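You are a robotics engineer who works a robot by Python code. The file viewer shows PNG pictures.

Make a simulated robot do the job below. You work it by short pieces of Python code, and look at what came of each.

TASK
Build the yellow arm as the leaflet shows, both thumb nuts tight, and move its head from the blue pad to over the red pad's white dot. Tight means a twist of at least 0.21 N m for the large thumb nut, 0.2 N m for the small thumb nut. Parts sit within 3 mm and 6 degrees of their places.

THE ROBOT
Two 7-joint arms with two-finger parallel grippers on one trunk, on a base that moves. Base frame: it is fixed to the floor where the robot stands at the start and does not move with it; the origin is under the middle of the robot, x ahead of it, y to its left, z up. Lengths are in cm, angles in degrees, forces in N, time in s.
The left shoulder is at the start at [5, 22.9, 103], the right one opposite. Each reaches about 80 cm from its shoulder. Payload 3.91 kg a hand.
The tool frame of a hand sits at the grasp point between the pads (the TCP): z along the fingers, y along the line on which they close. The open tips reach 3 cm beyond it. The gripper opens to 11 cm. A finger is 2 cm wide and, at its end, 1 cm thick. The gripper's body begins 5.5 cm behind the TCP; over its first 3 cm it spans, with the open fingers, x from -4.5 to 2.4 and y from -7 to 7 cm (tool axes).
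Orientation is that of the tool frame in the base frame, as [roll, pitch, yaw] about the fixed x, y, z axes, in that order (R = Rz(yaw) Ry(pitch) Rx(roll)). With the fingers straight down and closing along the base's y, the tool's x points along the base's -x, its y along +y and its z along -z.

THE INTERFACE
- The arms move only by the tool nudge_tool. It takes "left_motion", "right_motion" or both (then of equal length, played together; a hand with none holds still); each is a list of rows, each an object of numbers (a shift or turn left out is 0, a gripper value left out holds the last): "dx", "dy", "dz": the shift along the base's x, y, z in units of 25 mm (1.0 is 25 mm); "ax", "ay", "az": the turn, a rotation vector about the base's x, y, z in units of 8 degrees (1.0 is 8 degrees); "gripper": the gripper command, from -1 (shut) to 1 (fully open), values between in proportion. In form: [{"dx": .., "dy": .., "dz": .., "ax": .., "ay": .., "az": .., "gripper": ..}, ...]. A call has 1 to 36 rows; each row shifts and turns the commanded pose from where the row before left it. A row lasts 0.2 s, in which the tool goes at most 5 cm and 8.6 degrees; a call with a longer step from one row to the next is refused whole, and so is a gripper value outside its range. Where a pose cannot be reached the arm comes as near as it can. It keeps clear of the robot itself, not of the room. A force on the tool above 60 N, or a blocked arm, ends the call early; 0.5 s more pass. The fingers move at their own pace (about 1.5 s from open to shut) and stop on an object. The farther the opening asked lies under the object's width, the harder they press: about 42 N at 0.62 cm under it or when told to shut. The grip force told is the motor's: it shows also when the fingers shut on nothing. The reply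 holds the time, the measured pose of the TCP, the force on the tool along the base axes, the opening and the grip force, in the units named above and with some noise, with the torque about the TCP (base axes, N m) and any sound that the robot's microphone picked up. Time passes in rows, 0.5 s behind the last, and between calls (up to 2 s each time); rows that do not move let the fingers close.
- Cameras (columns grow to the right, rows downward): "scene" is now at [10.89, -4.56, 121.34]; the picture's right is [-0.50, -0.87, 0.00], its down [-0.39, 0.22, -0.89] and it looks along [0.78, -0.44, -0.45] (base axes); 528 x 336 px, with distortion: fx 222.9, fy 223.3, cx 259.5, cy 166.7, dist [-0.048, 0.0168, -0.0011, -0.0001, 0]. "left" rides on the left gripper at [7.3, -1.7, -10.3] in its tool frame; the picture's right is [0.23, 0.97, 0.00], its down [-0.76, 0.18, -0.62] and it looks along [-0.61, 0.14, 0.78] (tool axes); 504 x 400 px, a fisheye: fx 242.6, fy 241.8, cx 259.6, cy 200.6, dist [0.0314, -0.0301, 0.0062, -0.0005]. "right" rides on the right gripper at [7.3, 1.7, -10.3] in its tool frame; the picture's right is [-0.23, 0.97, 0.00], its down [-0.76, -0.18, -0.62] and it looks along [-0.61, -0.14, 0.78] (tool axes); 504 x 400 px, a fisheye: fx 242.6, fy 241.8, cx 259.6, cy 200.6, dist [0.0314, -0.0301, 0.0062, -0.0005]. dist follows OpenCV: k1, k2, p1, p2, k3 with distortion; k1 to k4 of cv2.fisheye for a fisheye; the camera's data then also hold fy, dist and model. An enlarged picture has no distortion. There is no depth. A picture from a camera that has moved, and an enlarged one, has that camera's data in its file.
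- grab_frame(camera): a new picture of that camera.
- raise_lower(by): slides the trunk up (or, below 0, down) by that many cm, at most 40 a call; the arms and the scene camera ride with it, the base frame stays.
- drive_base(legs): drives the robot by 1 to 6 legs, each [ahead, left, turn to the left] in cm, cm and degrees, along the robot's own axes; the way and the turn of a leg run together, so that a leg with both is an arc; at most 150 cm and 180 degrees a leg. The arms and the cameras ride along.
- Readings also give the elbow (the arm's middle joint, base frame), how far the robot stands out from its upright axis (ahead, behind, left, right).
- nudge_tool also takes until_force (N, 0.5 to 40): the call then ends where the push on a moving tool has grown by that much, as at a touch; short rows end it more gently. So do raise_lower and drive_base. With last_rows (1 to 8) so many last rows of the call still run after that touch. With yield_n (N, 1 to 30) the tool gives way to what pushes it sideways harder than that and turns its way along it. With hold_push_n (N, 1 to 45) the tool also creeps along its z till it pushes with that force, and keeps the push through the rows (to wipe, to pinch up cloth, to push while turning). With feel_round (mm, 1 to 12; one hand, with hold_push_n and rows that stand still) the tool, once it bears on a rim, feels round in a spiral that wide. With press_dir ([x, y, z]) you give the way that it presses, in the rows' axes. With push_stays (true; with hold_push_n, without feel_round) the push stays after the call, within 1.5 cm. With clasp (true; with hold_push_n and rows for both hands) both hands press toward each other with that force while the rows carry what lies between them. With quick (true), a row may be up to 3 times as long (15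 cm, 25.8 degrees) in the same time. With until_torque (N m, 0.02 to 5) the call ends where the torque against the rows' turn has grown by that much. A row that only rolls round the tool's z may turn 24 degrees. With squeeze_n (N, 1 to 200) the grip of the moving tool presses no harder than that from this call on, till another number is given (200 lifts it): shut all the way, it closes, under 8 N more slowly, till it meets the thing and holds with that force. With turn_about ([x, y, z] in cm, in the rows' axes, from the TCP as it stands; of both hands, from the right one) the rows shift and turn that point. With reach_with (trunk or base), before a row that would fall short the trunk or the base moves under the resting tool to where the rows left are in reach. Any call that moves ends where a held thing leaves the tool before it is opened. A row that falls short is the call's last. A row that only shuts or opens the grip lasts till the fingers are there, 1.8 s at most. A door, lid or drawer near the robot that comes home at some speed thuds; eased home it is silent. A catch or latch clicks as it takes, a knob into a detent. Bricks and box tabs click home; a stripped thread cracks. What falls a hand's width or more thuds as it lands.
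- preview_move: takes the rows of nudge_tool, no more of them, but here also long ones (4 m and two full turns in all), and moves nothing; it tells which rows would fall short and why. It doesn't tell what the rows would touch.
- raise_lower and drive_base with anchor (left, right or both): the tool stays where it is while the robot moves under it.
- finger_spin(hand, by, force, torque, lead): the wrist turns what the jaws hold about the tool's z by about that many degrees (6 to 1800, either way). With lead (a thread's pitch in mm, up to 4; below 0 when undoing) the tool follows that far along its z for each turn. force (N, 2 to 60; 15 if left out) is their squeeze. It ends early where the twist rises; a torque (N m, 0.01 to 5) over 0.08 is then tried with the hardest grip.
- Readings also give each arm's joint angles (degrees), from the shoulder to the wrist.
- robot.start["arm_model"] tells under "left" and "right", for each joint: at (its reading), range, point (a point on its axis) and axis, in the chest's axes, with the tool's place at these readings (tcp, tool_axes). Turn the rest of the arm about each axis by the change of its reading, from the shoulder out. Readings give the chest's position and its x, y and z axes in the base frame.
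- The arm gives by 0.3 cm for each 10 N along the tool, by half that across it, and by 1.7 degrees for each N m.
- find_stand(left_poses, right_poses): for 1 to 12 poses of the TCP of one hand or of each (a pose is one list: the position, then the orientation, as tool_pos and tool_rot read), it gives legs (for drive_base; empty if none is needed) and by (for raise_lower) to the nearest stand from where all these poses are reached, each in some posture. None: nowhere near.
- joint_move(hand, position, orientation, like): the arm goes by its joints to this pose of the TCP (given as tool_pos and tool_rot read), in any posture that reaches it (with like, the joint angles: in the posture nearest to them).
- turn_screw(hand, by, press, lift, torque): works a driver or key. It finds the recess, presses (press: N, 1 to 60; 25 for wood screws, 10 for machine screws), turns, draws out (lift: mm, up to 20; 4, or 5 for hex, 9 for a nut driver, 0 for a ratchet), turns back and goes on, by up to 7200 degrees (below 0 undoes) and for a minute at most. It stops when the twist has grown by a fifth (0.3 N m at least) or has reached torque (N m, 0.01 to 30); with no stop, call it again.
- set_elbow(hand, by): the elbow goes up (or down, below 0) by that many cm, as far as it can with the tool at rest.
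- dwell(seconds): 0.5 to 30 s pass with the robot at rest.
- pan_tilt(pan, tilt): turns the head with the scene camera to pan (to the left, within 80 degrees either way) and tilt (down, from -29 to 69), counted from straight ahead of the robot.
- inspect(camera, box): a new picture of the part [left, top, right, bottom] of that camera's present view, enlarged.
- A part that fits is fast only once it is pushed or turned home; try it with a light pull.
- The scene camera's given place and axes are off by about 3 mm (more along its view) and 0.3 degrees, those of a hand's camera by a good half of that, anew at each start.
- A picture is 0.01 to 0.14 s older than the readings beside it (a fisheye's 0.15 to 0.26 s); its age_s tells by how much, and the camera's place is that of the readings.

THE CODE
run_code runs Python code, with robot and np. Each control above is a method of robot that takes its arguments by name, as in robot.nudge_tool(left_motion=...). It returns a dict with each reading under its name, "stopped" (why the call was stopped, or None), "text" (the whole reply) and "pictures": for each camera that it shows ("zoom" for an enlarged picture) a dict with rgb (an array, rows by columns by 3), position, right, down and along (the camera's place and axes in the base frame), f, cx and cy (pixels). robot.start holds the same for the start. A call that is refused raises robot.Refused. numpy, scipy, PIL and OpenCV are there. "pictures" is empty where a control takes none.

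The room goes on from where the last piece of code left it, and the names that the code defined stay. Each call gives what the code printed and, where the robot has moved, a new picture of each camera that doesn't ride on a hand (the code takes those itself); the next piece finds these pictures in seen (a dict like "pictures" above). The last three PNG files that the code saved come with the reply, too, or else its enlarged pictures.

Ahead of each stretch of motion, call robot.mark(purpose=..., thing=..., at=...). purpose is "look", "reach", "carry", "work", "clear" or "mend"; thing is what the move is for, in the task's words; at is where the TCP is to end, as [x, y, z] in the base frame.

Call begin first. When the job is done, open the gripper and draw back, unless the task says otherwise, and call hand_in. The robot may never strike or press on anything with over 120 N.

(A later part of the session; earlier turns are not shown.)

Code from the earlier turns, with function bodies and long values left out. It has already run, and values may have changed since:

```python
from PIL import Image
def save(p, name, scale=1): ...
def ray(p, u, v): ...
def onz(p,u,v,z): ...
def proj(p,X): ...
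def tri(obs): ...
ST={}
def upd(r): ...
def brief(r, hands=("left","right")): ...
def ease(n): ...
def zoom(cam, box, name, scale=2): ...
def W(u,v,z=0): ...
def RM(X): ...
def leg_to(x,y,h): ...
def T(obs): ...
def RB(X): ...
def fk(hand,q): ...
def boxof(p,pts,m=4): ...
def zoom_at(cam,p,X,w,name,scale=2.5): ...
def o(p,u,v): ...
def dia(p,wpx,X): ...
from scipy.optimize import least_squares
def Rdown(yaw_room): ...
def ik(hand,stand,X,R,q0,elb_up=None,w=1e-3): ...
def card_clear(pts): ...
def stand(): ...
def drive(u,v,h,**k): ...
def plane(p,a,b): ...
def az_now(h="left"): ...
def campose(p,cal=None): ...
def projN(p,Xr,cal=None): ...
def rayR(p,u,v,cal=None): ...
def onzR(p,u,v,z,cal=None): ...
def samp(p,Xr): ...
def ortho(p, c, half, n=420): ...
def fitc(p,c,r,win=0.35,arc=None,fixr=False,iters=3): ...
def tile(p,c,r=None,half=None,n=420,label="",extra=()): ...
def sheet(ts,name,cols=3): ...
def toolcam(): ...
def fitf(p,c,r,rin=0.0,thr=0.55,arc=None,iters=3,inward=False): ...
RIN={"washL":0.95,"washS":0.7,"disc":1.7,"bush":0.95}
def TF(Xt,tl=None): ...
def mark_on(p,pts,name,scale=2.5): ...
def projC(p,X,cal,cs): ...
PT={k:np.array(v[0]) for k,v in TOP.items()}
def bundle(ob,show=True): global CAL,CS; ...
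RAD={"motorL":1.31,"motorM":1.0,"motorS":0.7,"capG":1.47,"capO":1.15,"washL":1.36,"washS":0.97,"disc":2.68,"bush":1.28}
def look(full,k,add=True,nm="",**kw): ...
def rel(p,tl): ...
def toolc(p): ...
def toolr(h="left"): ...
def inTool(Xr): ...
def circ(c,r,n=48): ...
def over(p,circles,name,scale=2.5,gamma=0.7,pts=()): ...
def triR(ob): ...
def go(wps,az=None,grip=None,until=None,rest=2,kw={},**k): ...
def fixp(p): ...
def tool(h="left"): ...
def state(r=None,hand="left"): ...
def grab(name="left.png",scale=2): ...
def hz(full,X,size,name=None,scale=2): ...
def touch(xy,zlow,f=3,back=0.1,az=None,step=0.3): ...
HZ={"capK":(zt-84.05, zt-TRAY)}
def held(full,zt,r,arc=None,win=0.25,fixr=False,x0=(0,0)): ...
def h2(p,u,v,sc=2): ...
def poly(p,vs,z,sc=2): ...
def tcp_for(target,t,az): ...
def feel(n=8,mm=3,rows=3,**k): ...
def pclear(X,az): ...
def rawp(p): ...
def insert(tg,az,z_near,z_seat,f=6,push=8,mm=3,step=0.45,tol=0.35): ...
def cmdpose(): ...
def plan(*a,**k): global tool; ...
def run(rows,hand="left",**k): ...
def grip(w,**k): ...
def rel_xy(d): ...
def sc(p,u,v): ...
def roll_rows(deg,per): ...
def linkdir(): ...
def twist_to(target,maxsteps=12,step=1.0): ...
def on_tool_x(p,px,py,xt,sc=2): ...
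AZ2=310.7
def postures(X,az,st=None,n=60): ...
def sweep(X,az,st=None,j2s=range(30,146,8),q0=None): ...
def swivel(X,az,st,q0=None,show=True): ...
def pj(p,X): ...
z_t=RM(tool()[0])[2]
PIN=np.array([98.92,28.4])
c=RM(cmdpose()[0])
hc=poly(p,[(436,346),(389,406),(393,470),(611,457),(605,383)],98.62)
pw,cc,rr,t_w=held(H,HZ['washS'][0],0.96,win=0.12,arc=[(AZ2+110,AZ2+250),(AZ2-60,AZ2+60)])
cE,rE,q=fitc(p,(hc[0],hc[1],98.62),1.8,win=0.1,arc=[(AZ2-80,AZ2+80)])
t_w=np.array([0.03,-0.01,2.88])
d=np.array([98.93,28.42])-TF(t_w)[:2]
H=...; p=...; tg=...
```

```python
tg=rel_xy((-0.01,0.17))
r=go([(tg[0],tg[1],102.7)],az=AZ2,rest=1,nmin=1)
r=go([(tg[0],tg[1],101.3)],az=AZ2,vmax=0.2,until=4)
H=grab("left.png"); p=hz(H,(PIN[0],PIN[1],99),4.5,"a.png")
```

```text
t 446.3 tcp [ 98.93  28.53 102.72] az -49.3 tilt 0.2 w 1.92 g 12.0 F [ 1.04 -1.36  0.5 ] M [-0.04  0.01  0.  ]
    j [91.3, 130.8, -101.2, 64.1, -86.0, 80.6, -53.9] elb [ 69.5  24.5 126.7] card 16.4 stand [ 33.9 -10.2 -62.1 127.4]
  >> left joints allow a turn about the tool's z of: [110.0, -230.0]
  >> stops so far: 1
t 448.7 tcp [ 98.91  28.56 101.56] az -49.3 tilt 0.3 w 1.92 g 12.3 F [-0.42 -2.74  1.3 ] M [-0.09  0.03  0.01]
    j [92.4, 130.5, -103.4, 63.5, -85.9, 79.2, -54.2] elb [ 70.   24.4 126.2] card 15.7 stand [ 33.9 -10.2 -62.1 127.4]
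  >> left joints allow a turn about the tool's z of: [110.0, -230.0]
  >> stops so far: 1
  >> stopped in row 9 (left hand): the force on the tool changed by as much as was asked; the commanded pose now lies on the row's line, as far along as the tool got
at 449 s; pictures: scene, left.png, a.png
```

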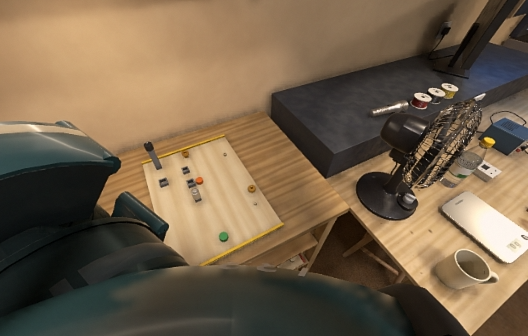

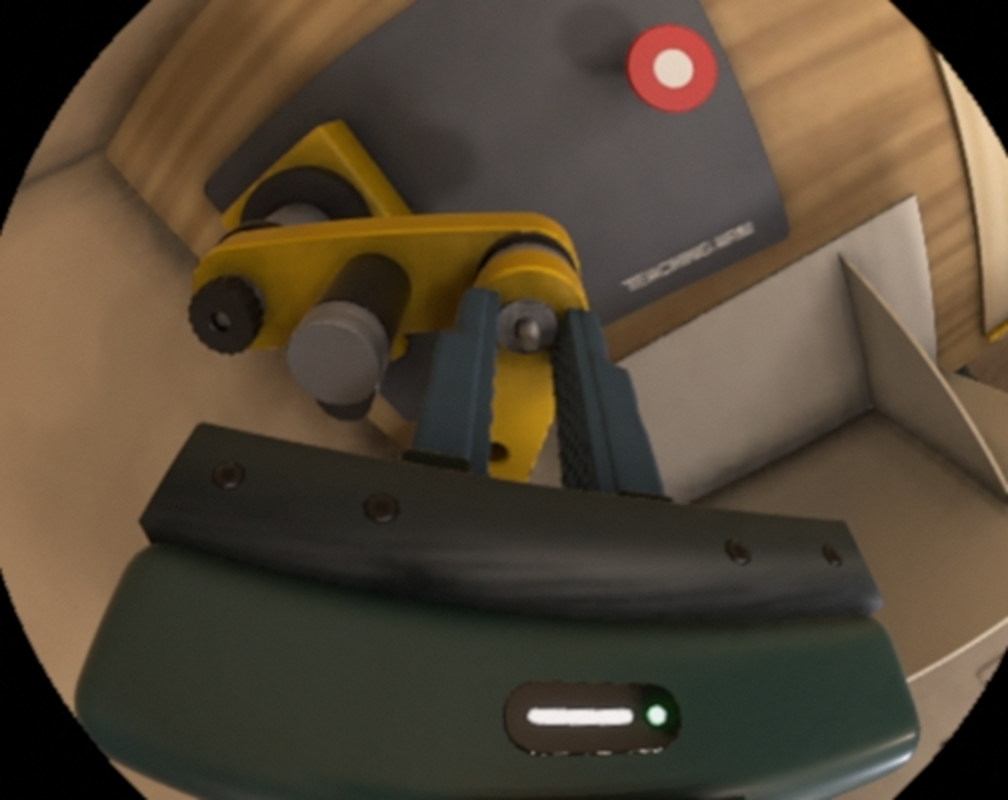

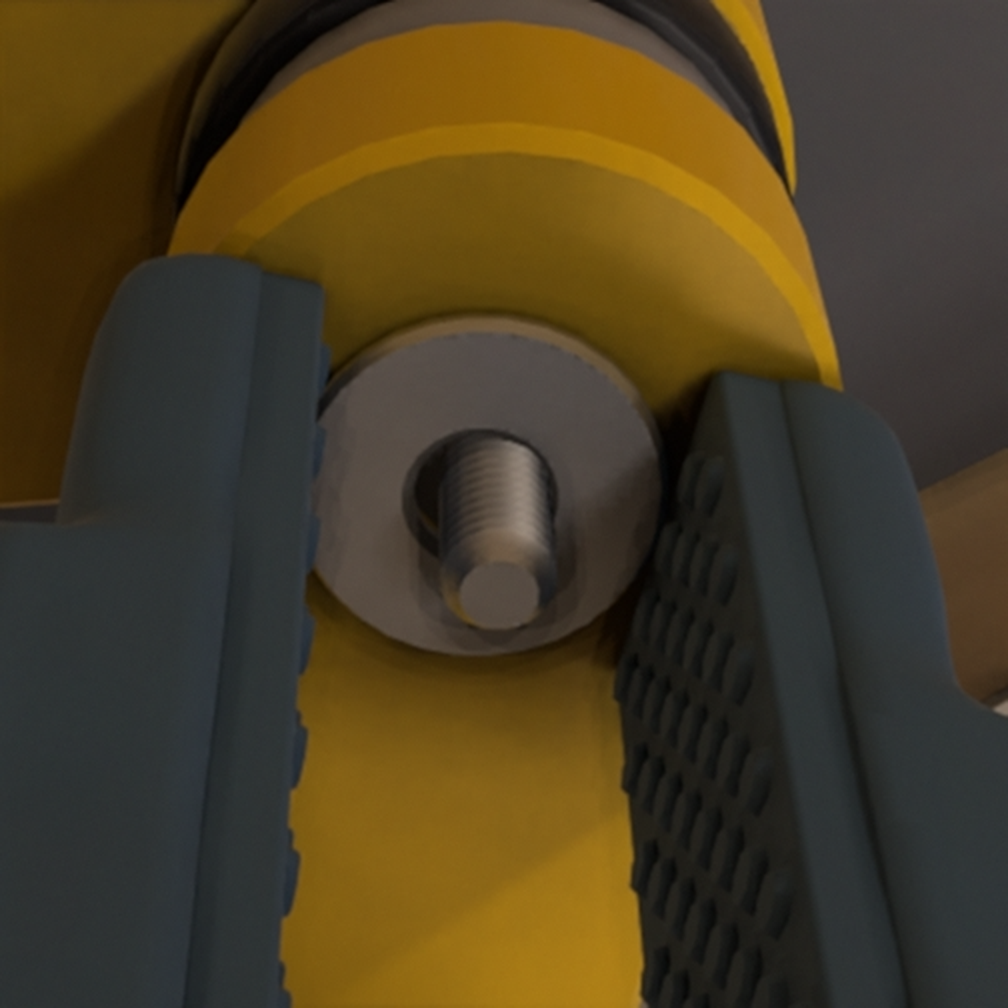

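```python
c=RM(tool()[0])
robot.mark(purpose="clear",thing="small washer",at=list(W(c[0],c[1],105)))
r=run([{"dz":0.02,"gripper":3.7/5.5-1},{"dx":0.0},{"dx":0.0}],squeeze_n=200)
c=RM(cmdpose()[0])
robot.mark(purpose="reach",thing="small thumb nut",at=list(W(81.85,-34.07,86.15)))
r=go([(c[0],c[1],104.5),(98.3,22,107),(96.5,-4,105.5),(89,-24,99),(81.9,-33.9,92)],az=AZ2,grip=3.7,rest=3)
H=grab("left.png")
RAD['nutS']=1.3; RIN['nutS']=0.8
p=hz(H,PT['nutS'],4.5)
cn,rn,q=fitf(p,PT['nutS'],0.4,rin=0.75,inward=True,thr=0.8); print(cn,rn,q)
cn2,rn2,q=fitf(p,PT['nutS'],1.3,rin=0.8,thr=0.8); print(cn2,rn2,q)
over(p,[(cn,rn),(cn2,rn2)],"a.png",scale=2)
```

```text
t 450.2 tcp [ 98.93  28.54 101.56] az -49.4 tilt 0.3 w 3.72 g 0.0 F [-0.08 -0.76  0.1 ] M [0.02 0.01 0.02]
    j [92.3, 130.5, -103.3, 63.6, -85.9, 79.2, -54.1] elb [ 70.   24.4 126.2] card 15.7 stand [ 33.9 -10.2 -62.1 127.4]
  >> left joints allow a turn about the tool's z of: [110.0, -230.0]
  >> stops so far: 1
t 456.3 tcp [ 81.66 -33.99  91.85] az -49.2 tilt 0.1 w 3.72 g 0.1 F [-0.55 -0.59  0.  ] M [ 0.02 -0.    0.  ]
    j [71.7, 59.5, -97.0, 98.6, -103.2, 69.2, 55.3] elb [ 86.8  -6.6 121.9] card 17.4 stand [ 33.9 -10.2 -62.1 127.6]
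  >> left joints allow a turn about the tool's z of: [230.0, -120.0]
  >> stops so far: 1
[ 81.69 -34.03  84.36] 0.41143390355781206 0.6888888888888889
[ 81.7  -34.03  84.36] 1.208155610716356 0.43333333333333335
at 456 s; pictures: scene, left.png, a.png
```

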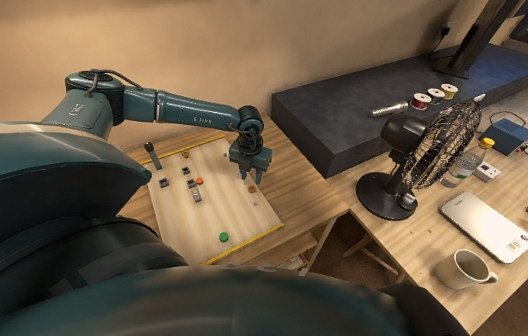

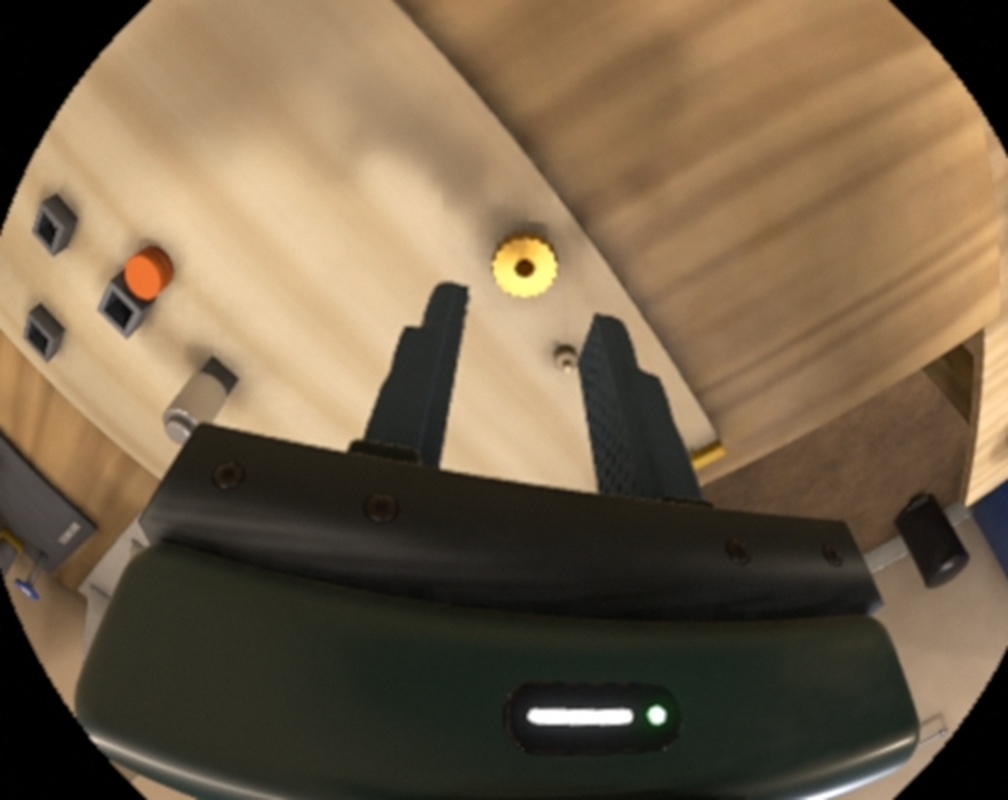

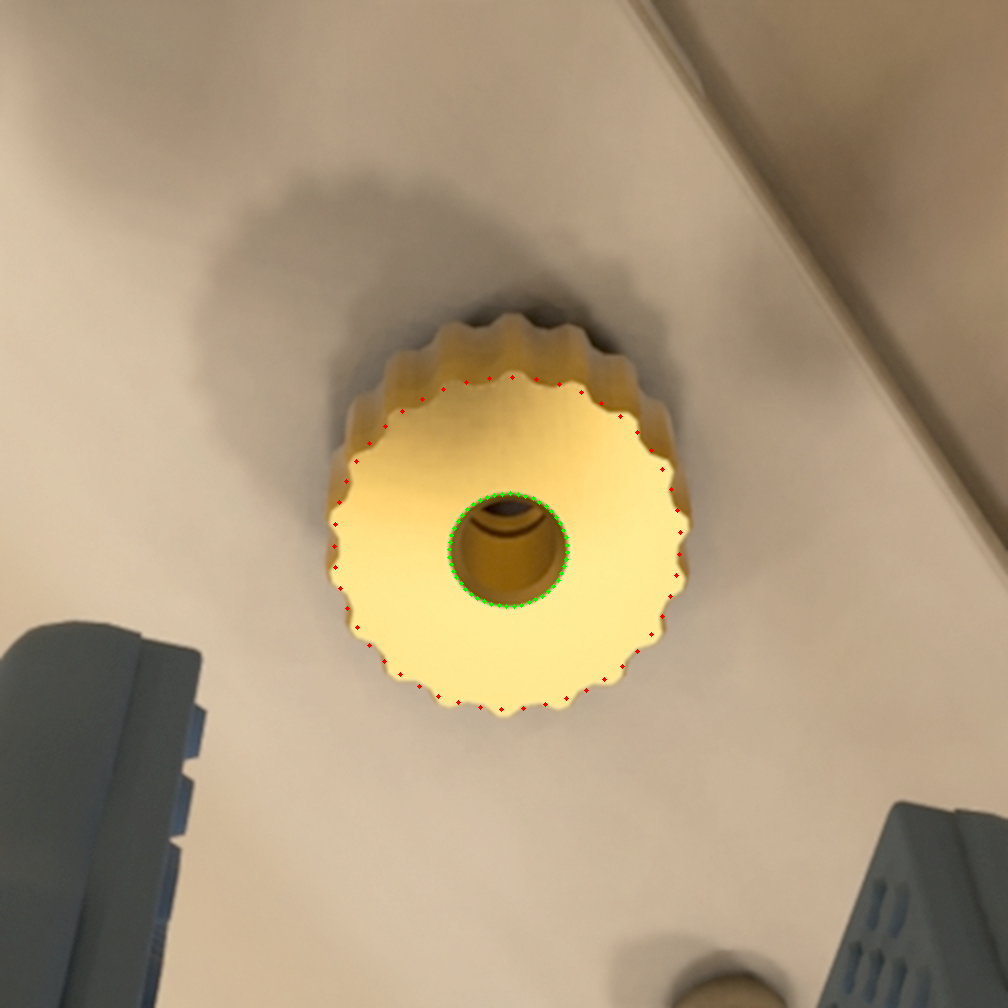

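```python
pn1=p; uv1=projN(p,cn)[0]
r=go([(81.74,-34.05,88.5),(81.74,-34.05,86.15)],az=AZ2,rest=2)
H=grab(None); p=hz(H,cn,4)
cn3,rn3,q=fitf(p,cn,0.41,rin=0.75,inward=True,thr=0.8); print(cn3,rn3,q,inTool(cn3))
print(triR([(pn1,*uv1),(p,*projN(p,cn3)[0])]))
over(p,[(cn3,rn3)],"a.png",scale=2)
```

```text
t 457.4 tcp [ 81.85 -34.12  86.17] az -49.2 tilt 0.1 w 3.72 g 0.1 F [ 0.12 -0.07  0.3 ] M [-0.01  0.03  0.  ]
    j [67.6, 55.1, -100.8, 91.6, -105.1, 61.8, 54.7] elb [ 86.2  -8.1 119.7] card 16.5 stand [ 33.9 -10.2 -62.1 127.4]
  >> left joints allow a turn about the tool's z of: [230.0, -120.0]
  >> stops so far: 1
[ 81.94 -34.09  84.36] 0.40727869853694004 0.3111111111111111 [ 0.04 -0.09  1.81]
(array([ 81.31, -33.71,  83.2 ]), [0.05, 0.05])
at 457 s; pictures: scene, a.png
```

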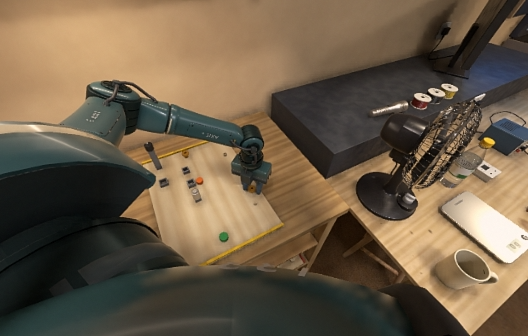

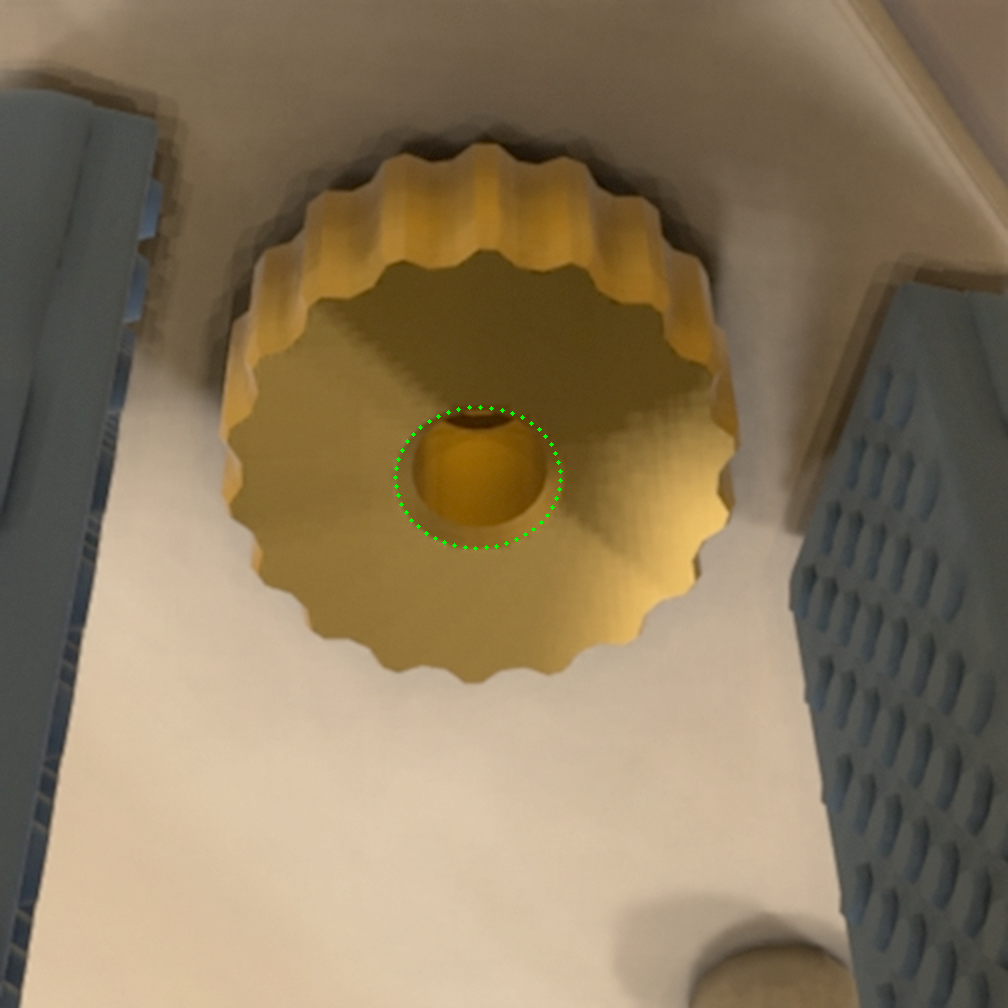

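```python
b=onzR(*h2(p,487,143),82.92)
zs=np.arange(83.6,84.8,0.02); e=[np.linalg.norm(onzR(*h2(p,487,250),z)[:2]-b[:2]) for z in zs]; zN=zs[np.argmin(e)]; print(b,zN,min(e))
tips=[(487,250),(389,261),(307,303),(245,366),(226,440),(230,515),(258,582),(319,638),(391,673),(474,684),(558,674),(636,634),(696,585),(730,520),(738,441),(714,366),(661,306),(582,266)]
x=poly(p,tips,zN); print(inTool((x[0],x[1],zN)))
r=grip(0)
H=grab("left.png"); p=hz(H,cn,4,"a.png")
```

```text
[ 82.8  -34.78  82.92] 84.0799999999999 0.015014744155381699
[ 81.8 -34.    1.3] [ -37.3  -16.1    4.2   24.8   43.9   63.7   82.8  103.5  123.   142.9  163.  -175.4 -156.2 -137.4 -116.7  -96.9  -77.9  -58.2] [1.27 1.29 1.3  1.32 1.29 1.29 1.31 1.3  1.3  1.29 1.3  1.27 1.3  1.31 1.31 1.31 1.3  1.28]
[-0.13 -0.04  2.09]
t 458.2 tcp [ 81.88 -34.12  86.19] az -49.2 tilt 0.1 w 2.51 g 42.2 F [0.08 0.44 0.7 ] M [ 0.02 -0.04  0.01]
    j [67.6, 55.1, -100.8, 91.7, -105.2, 61.8, 54.7] elb [ 86.2  -8.1 119.7] card 16.5 stand [ 33.9 -10.2 -62.1 127.4]
  >> left joints allow a turn about the tool's z of: [230.0, -120.0]
  >> stops so far: 1
at 458 s; pictures: scene, left.png, a.png
```

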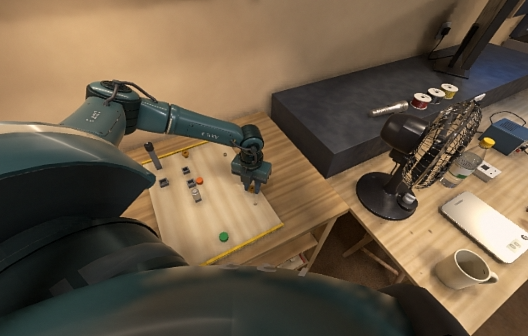

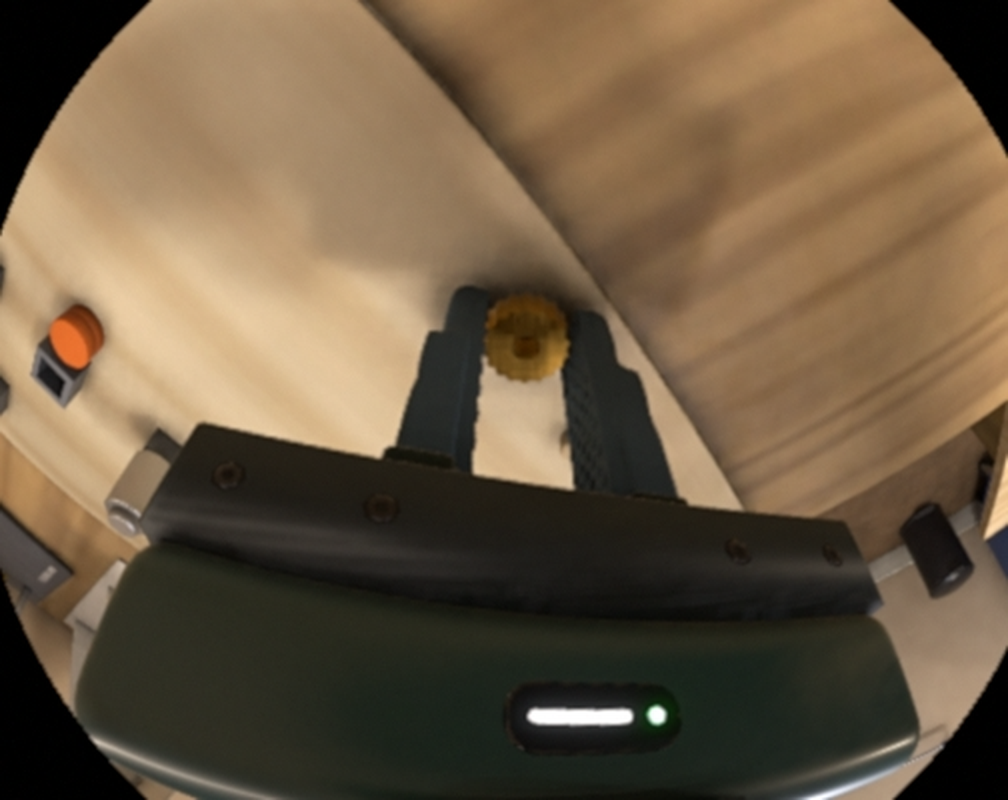

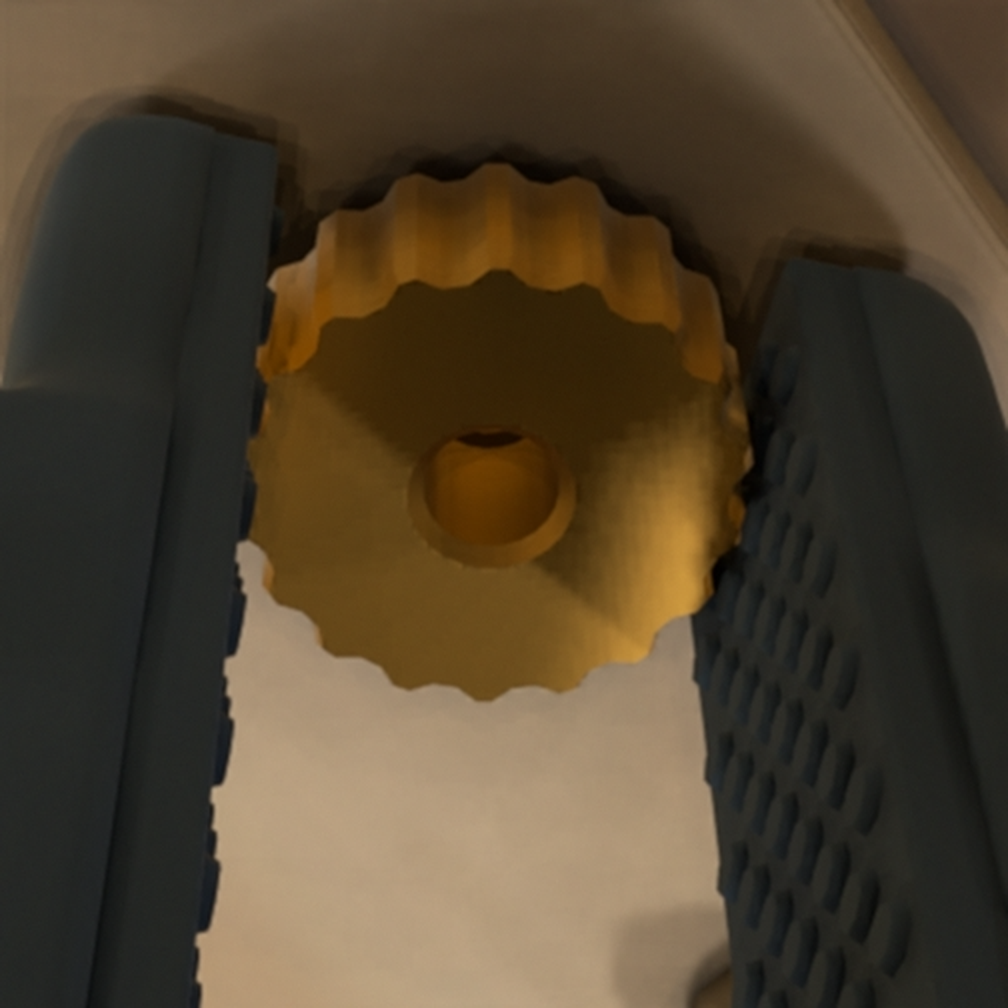

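```python
HZ['nutS']=(2.10,3.28)
cn4,rn4,q=fitc(p,TF([-0.13,0,2.1]),0.41,win=0.07,arc=[(AZ2+60,AZ2+300)]); t_n=inTool(cn4); print(t_n,rn4,q)
AZN=470
PIN=np.array([98.92,28.42])
tg=tcp_for(PIN,t_n,AZN); print(tg,pclear((tg[0],tg[1],105),400))
robot.mark(purpose="carry",thing="small thumb nut",at=list(W(tg[0],tg[1],102.5)))
c=RM(cmdpose()[0])
r=go([(c[0],c[1],89.5),(88,-26,98),(96.5,-4,105.5),(98.3,18,107),(tg[0],tg[1],105.0)],az=AZN,turn=160,turn_at=(0.08,1.0),rest=3)
H=grab("left.png"); p=hz(H,(PIN[0],PIN[1],99.5),6,"a.png")
```

```text
[-0.18  0.03  2.1 ] 0.3429881254615761 0.9259259259259259
[98.83 28.58] pred q[  81.  131. -100.   66.  -78.   78.   35.] err 0.0 elb [ 69.7  24.1 130. ] card 19.3
t 464.5 tcp [ 98.75  28.71 105.08] az 109.9 tilt 0.1 w 2.51 g 41.7 F [-0.14 -0.57  0.4 ] M [-0.01 -0.02  0.01]
    j [85.8, 131.5, -98.0, 65.8, -83.0, 80.9, 105.7] elb [ 69.5  24.5 128.2] card 18.4 stand [ 33.9 -10.2 -62.1 127.3]
  >> left joints allow a turn about the tool's z of: [270.0, -70.0]
  >> stops so far: 1
at 465 s; pictures: scene, left.png, a.png
```

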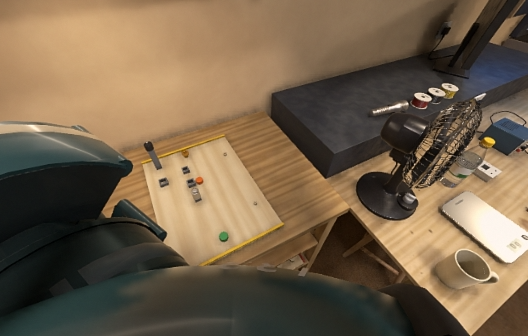

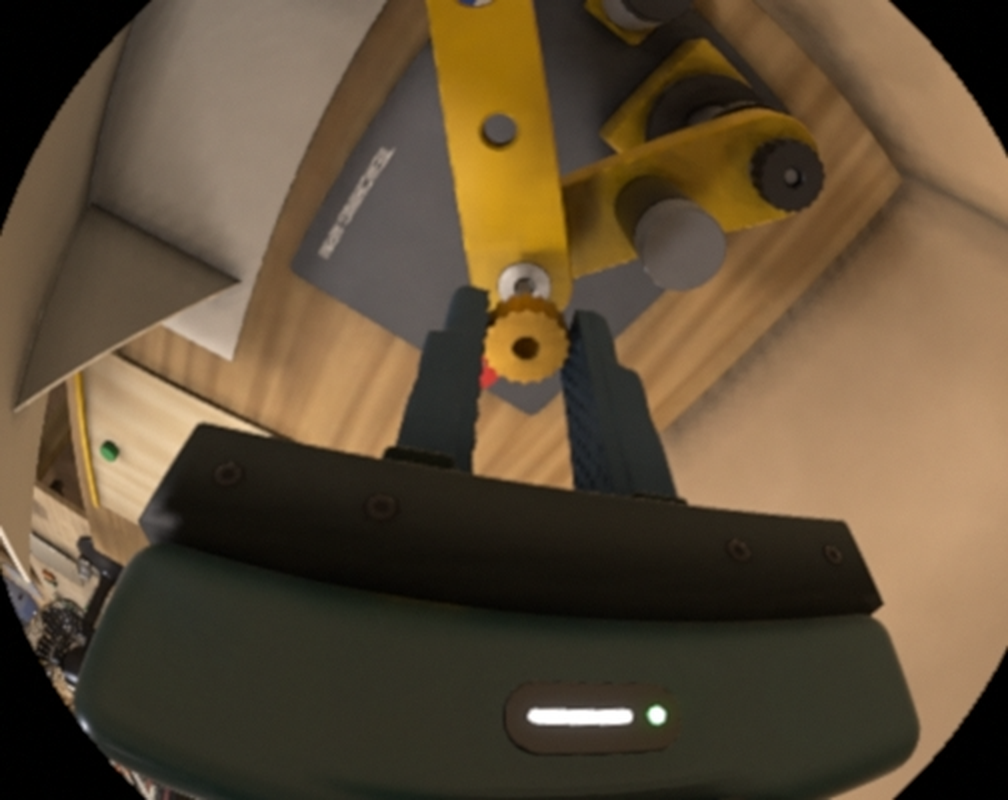

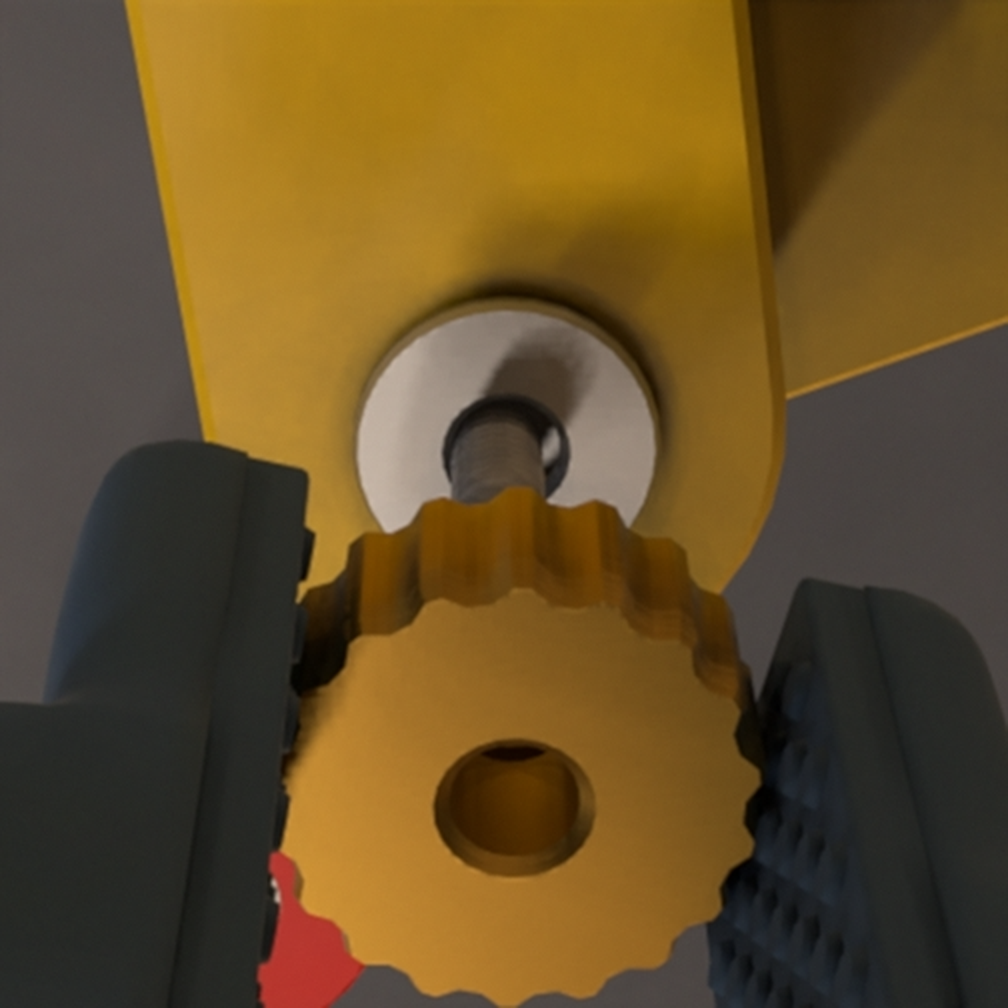

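```python
cn5,rn5,q=fitf(p,TF([-0.15,0,2.1]),0.41,rin=0.7,inward=True,thr=0.7); t_n=inTool(cn5); print("nut",cn5,t_n,rn5,q)
cw,rw,q=fitf(p,(PIN[0],PIN[1],98.78),0.96,rin=0.75,thr=1.5,arc=[(0,75),(110,220)]); print("washer",cw,rw,q)
# stud sides at its foot
a=onzR(*h2(p,450,462),98.7); b=onzR(*h2(p,543,462),98.7); print(a,b,(a+b)/2,np.linalg.norm(a-b))
pm=hz(H,(95.15,32.75,98.62),3.5); cM4,rM4,q=fitf(pm,(95.15,32.75,98.62),0.69,rin=1.1,inward=True,thr=0.4); print("mid",cM4,rM4,q)
e=np.array([np.cos(np.radians(130.7)),np.sin(np.radians(130.7))]); print("pin from mid",cM4[:2]-5.77*e)
over(p,[(cn5,rn5),(cw,rw),((PIN[0],PIN[1],98.78),0.3)],"a.png",scale=2); print(RM(cmdpose()[0]),RM(tool()[0]))
```

```text
nut [ 98.87  28.51 102.98] [-0.23  0.04  2.1 ] 0.42385956954077575 0.5333333333333333
washer [98.85 28.55 98.78] 0.9591518113943398 0.8225806451612904
[98.6  28.28 98.7 ] [99.11 28.6  98.7 ] [98.85 28.44 98.7 ] 0.6040944286879583
mid [95.04 32.89 98.62] 0.692633683050299 0.23333333333333334
pin from mid [98.8  28.51]
[ 98.8   28.63 105.03] [ 98.75  28.71 105.08]
at 465 s; pictures: a.png
```

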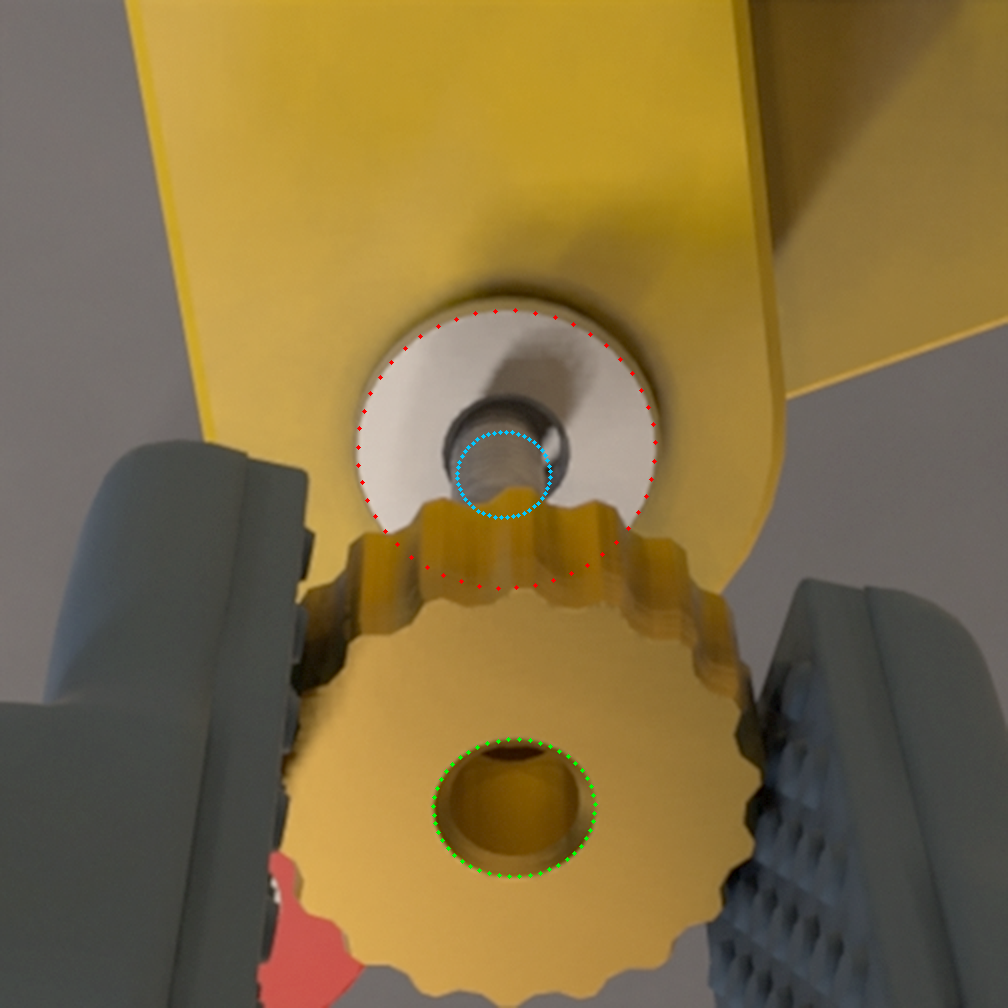

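```python
PIN=np.array([98.82,28.5])
tg=rel_xy((-0.06,0.0))
r=go([(tg[0],tg[1],103.7),(tg[0],tg[1],101.9)],az=AZN,vmax=0.3,until=4)
print(TF(t_n), "nut bottom",RM(tool()[0])[2]-3.28)
H=grab("left.png"); p=hz(H,(PIN[0],PIN[1],99.5),5,"a.png")
```

```text
t 467.2 tcp [ 98.72  28.61 103.18] az 109.9 tilt 0.2 w 2.51 g 42.4 F [-1.12 -0.44  1.1 ] M [0.02 0.02 0.  ]
    j [87.2, 131.2, -101.6, 65.5, -82.7, 78.2, 105.6] elb [ 69.6  24.4 127.6] card 17.2 stand [ 33.9 -10.2 -62.1 127.3]
  >> left joints allow a turn about the tool's z of: [270.0, -70.0]
  >> stops so far: 1
  >> stopped in row 11 (left hand): the force on the tool changed by as much as was asked; the commanded pose now lies on the row's line, as far along as the tool got
[ 98.83  28.42 101.08] nut bottom 99.9
at 467 s; pictures: scene, left.png, a.png
```

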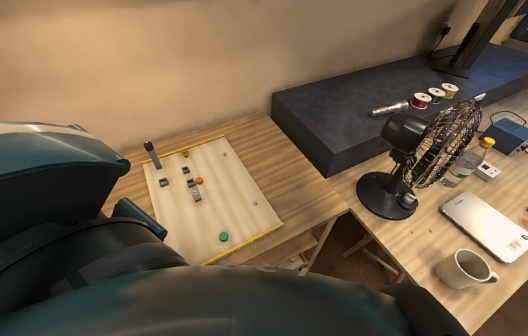

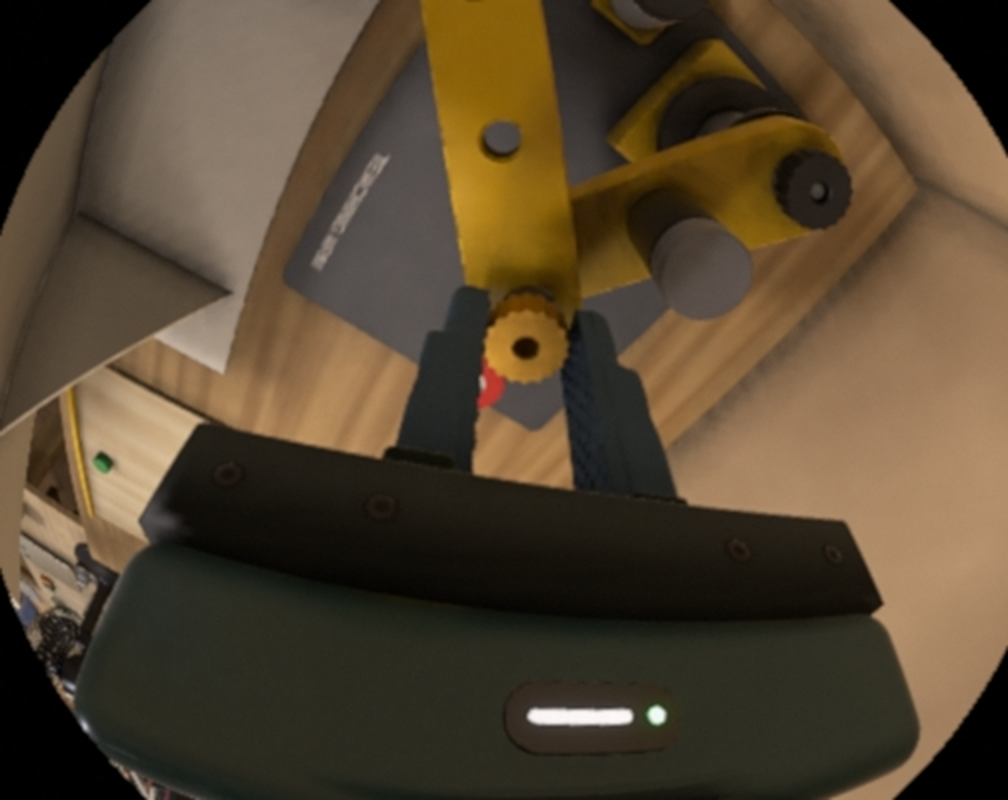

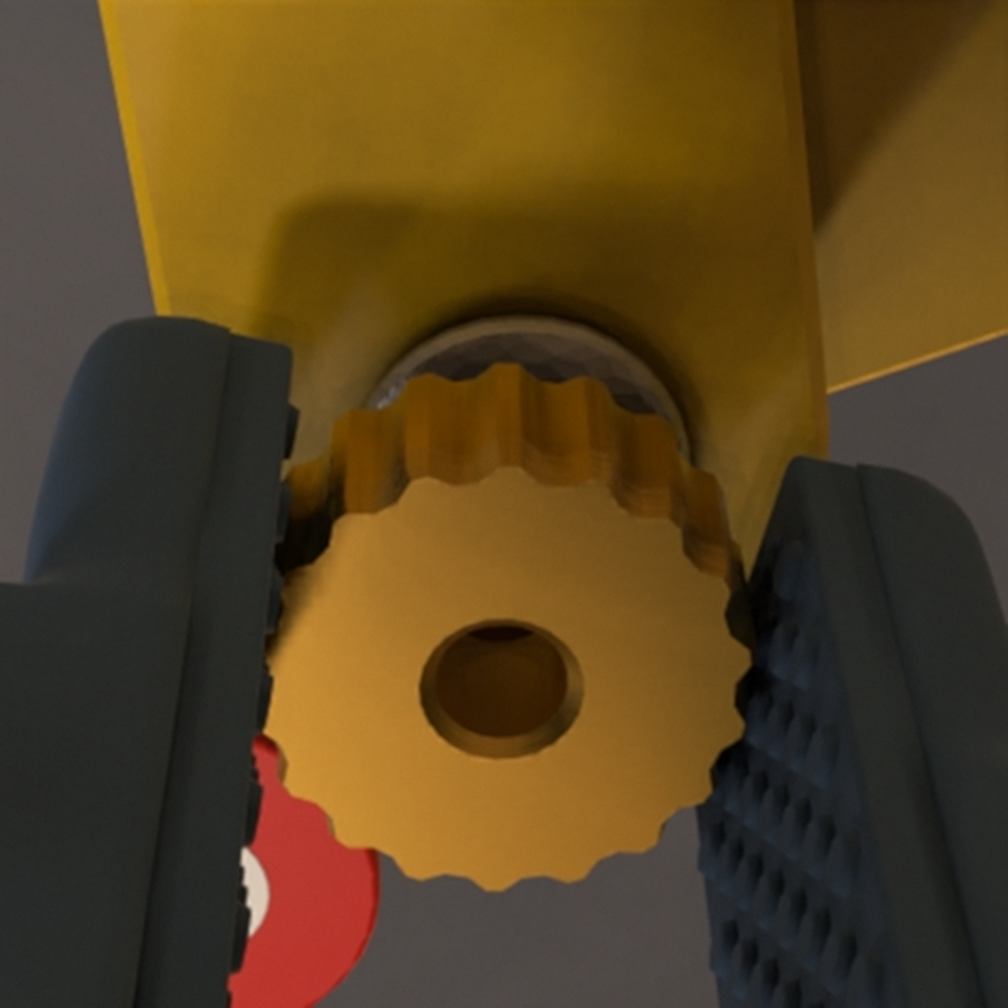

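```python
pts_=[(400,389),(450,348),(520,332),(590,349),(650,392),(682,440)]
Y=np.array([onzR(*h2(p,*a),98.78) for a in pts_]); s=least_squares(lambda x:np.hypot(Y[:,0]-x[0],Y[:,1]-x[1])-0.96,[98.85,28.5]); print("washer",s.x,s.fun)
zt=RM(tool()[0])[2]
cn5,rn5,q=fitf(p,TF([-0.2,0,2.1]),0.41,rin=0.7,inward=True,thr=0.7); print("nut top",cn5,inTool(cn5),rn5,q)
tb=[(345,411),(420,373),(505,362),(590,376),(664,415),(716,476)]
Y=np.array([onzR(*h2(p,*a),zt-3.28) for a in tb]); s=least_squares(lambda x:np.hypot(Y[:,0]-x[0],Y[:,1]-x[1])-1.3,[98.85,28.5]); print("nut bottom",s.x,s.fun)
pm=hz(H,(95.05,32.85,98.62),3.5); cM5,rM5,q=fitf(pm,(95.05,32.85,98.62),0.69,rin=1.1,inward=True,thr=0.4); print("mid",cM5,rM5,q)
```

```text
washer [98.99 28.45] [-0.02  0.01  0.02 -0.01 -0.02  0.01]
nut top [ 98.83  28.42 101.08] [-0.23  0.04  2.1 ] 0.42188183472632573 0.5222222222222223
nut bottom [98.85 28.41] [ 0.01  0.   -0.01 -0.01  0.    0.01]
mid [95.04 32.45 98.62] 0.8268102885105546 0.08888888888888889
at 467 s; pictures: 611_zoom.png
```

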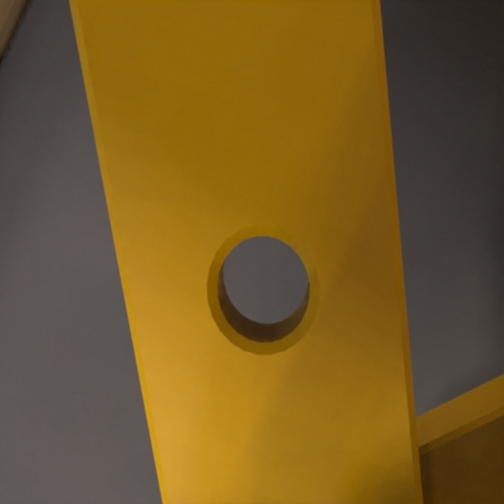

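```python
tg=rel_xy((0.1,-0.01))
r=go([(tg[0],tg[1],103.15),(tg[0],tg[1],101.9)],az=AZN,vmax=0.15,until=5)
print(TF(t_n), "nut bottom",RM(tool()[0])[2]-3.28)
H=grab("left.png"); p=hz(H,(PIN[0],PIN[1],99.5),5,"a.png")
```

```text
t 470.5 tcp [ 98.84  28.65 102.44] az 109.9 tilt 0.2 w 2.51 g 42.4 F [-1.36 -2.4  -0.4 ] M [ 0.02 -0.04  0.01]
    j [87.9, 130.4, -102.8, 64.3, -82.1, 77.8, 104.9] elb [ 69.7  24.1 127.7] card 16.8 stand [ 33.9 -10.2 -62.1 127.3]
  >> left joints allow a turn about the tool's z of: [270.0, -70.0]
  >> stops so far: 1
  >> stopped in row 14 (left hand): the force on the tool changed by as much as was asked; the commanded pose now lies on the row's line, as far along as the tool got
[ 98.95  28.44 100.34] nut bottom 99.16
at 471 s; pictures: scene, left.png, a.png
```

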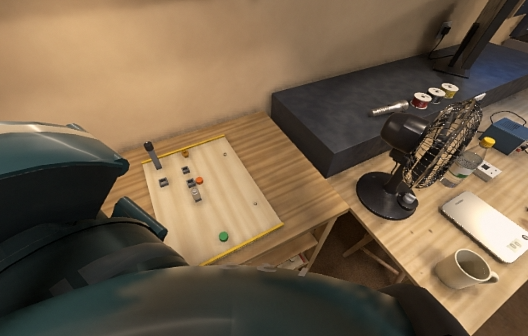

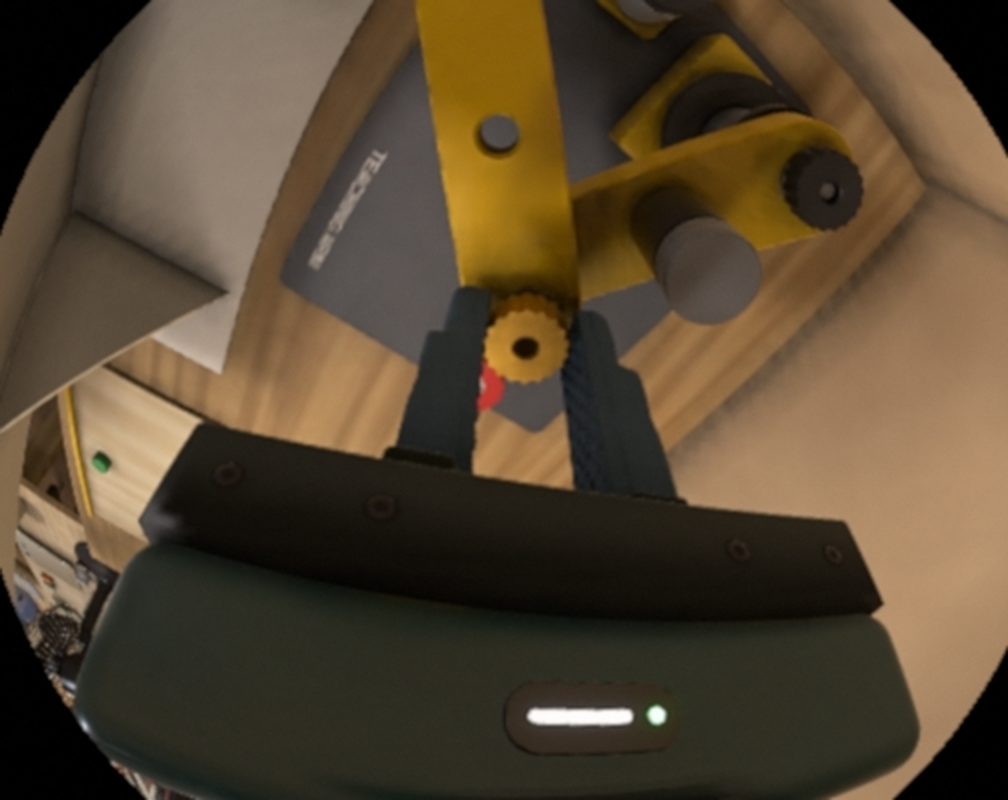

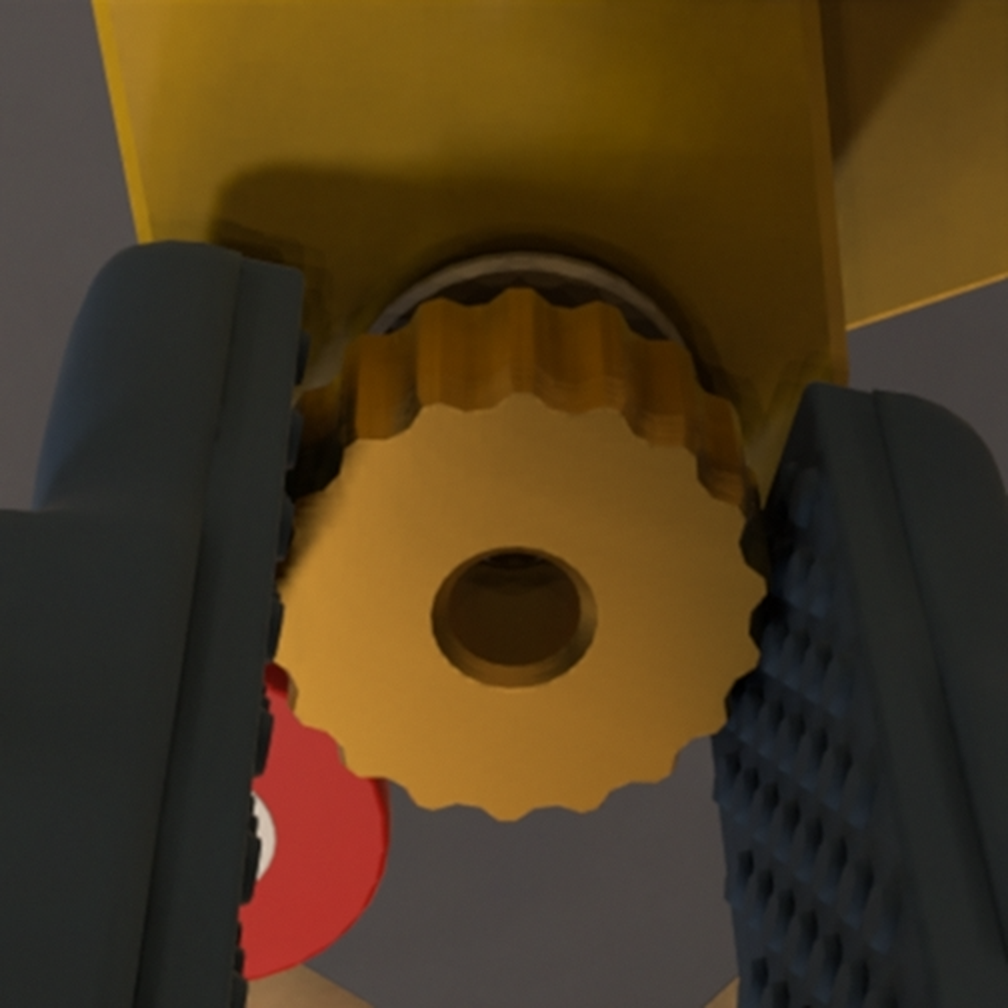

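```python
pts_=[(392,325),(440,285),(520,268),(590,281),(645,312),(672,338)]
Y=np.array([onzR(*h2(p,*a),98.78) for a in pts_]); s=least_squares(lambda x:np.hypot(Y[:,0]-x[0],Y[:,1]-x[1])-0.96,[98.85,28.5]); print("washer",s.x,s.fun)
zt=RM(tool()[0])[2]
tb=[(357,336),(434,298),(518,287),(602,301),(677,341),(728,402)]
Y=np.array([onzR(*h2(p,*a),zt-3.28) for a in tb]); s=least_squares(lambda x:np.hypot(Y[:,0]-x[0],Y[:,1]-x[1])-1.3,[98.85,28.5]); print("nut bottom",s.x,s.fun)
pm=hz(H,(95.05,32.85,98.62),3.5,"b.png"); cM5,rM5,q=fitc(pm,(95.1,32.75,98.62),0.69,win=0.06,fixr=True); print("mid",cM5,rM5,q)
for k in ['red']: pass
im=np.array(Image.fromarray(p["rgb"]).resize((1008,1008),Image.LANCZOS)); im=(255*np.clip(im/255.*2.0,0,1)**0.7).astype(np.uint8); Image.fromarray(im).save("a.png")
```

```text
washer [98.88 28.67] [-0.01  0.01  0.   -0.01 -0.    0.01]
nut bottom [98.97 28.42] [ 0.01  0.   -0.01 -0.    0.    0.  ]
mid [95.07 32.77 98.62] 0.69 0.4111111111111111
at 471 s; pictures: b.png, a.png
```

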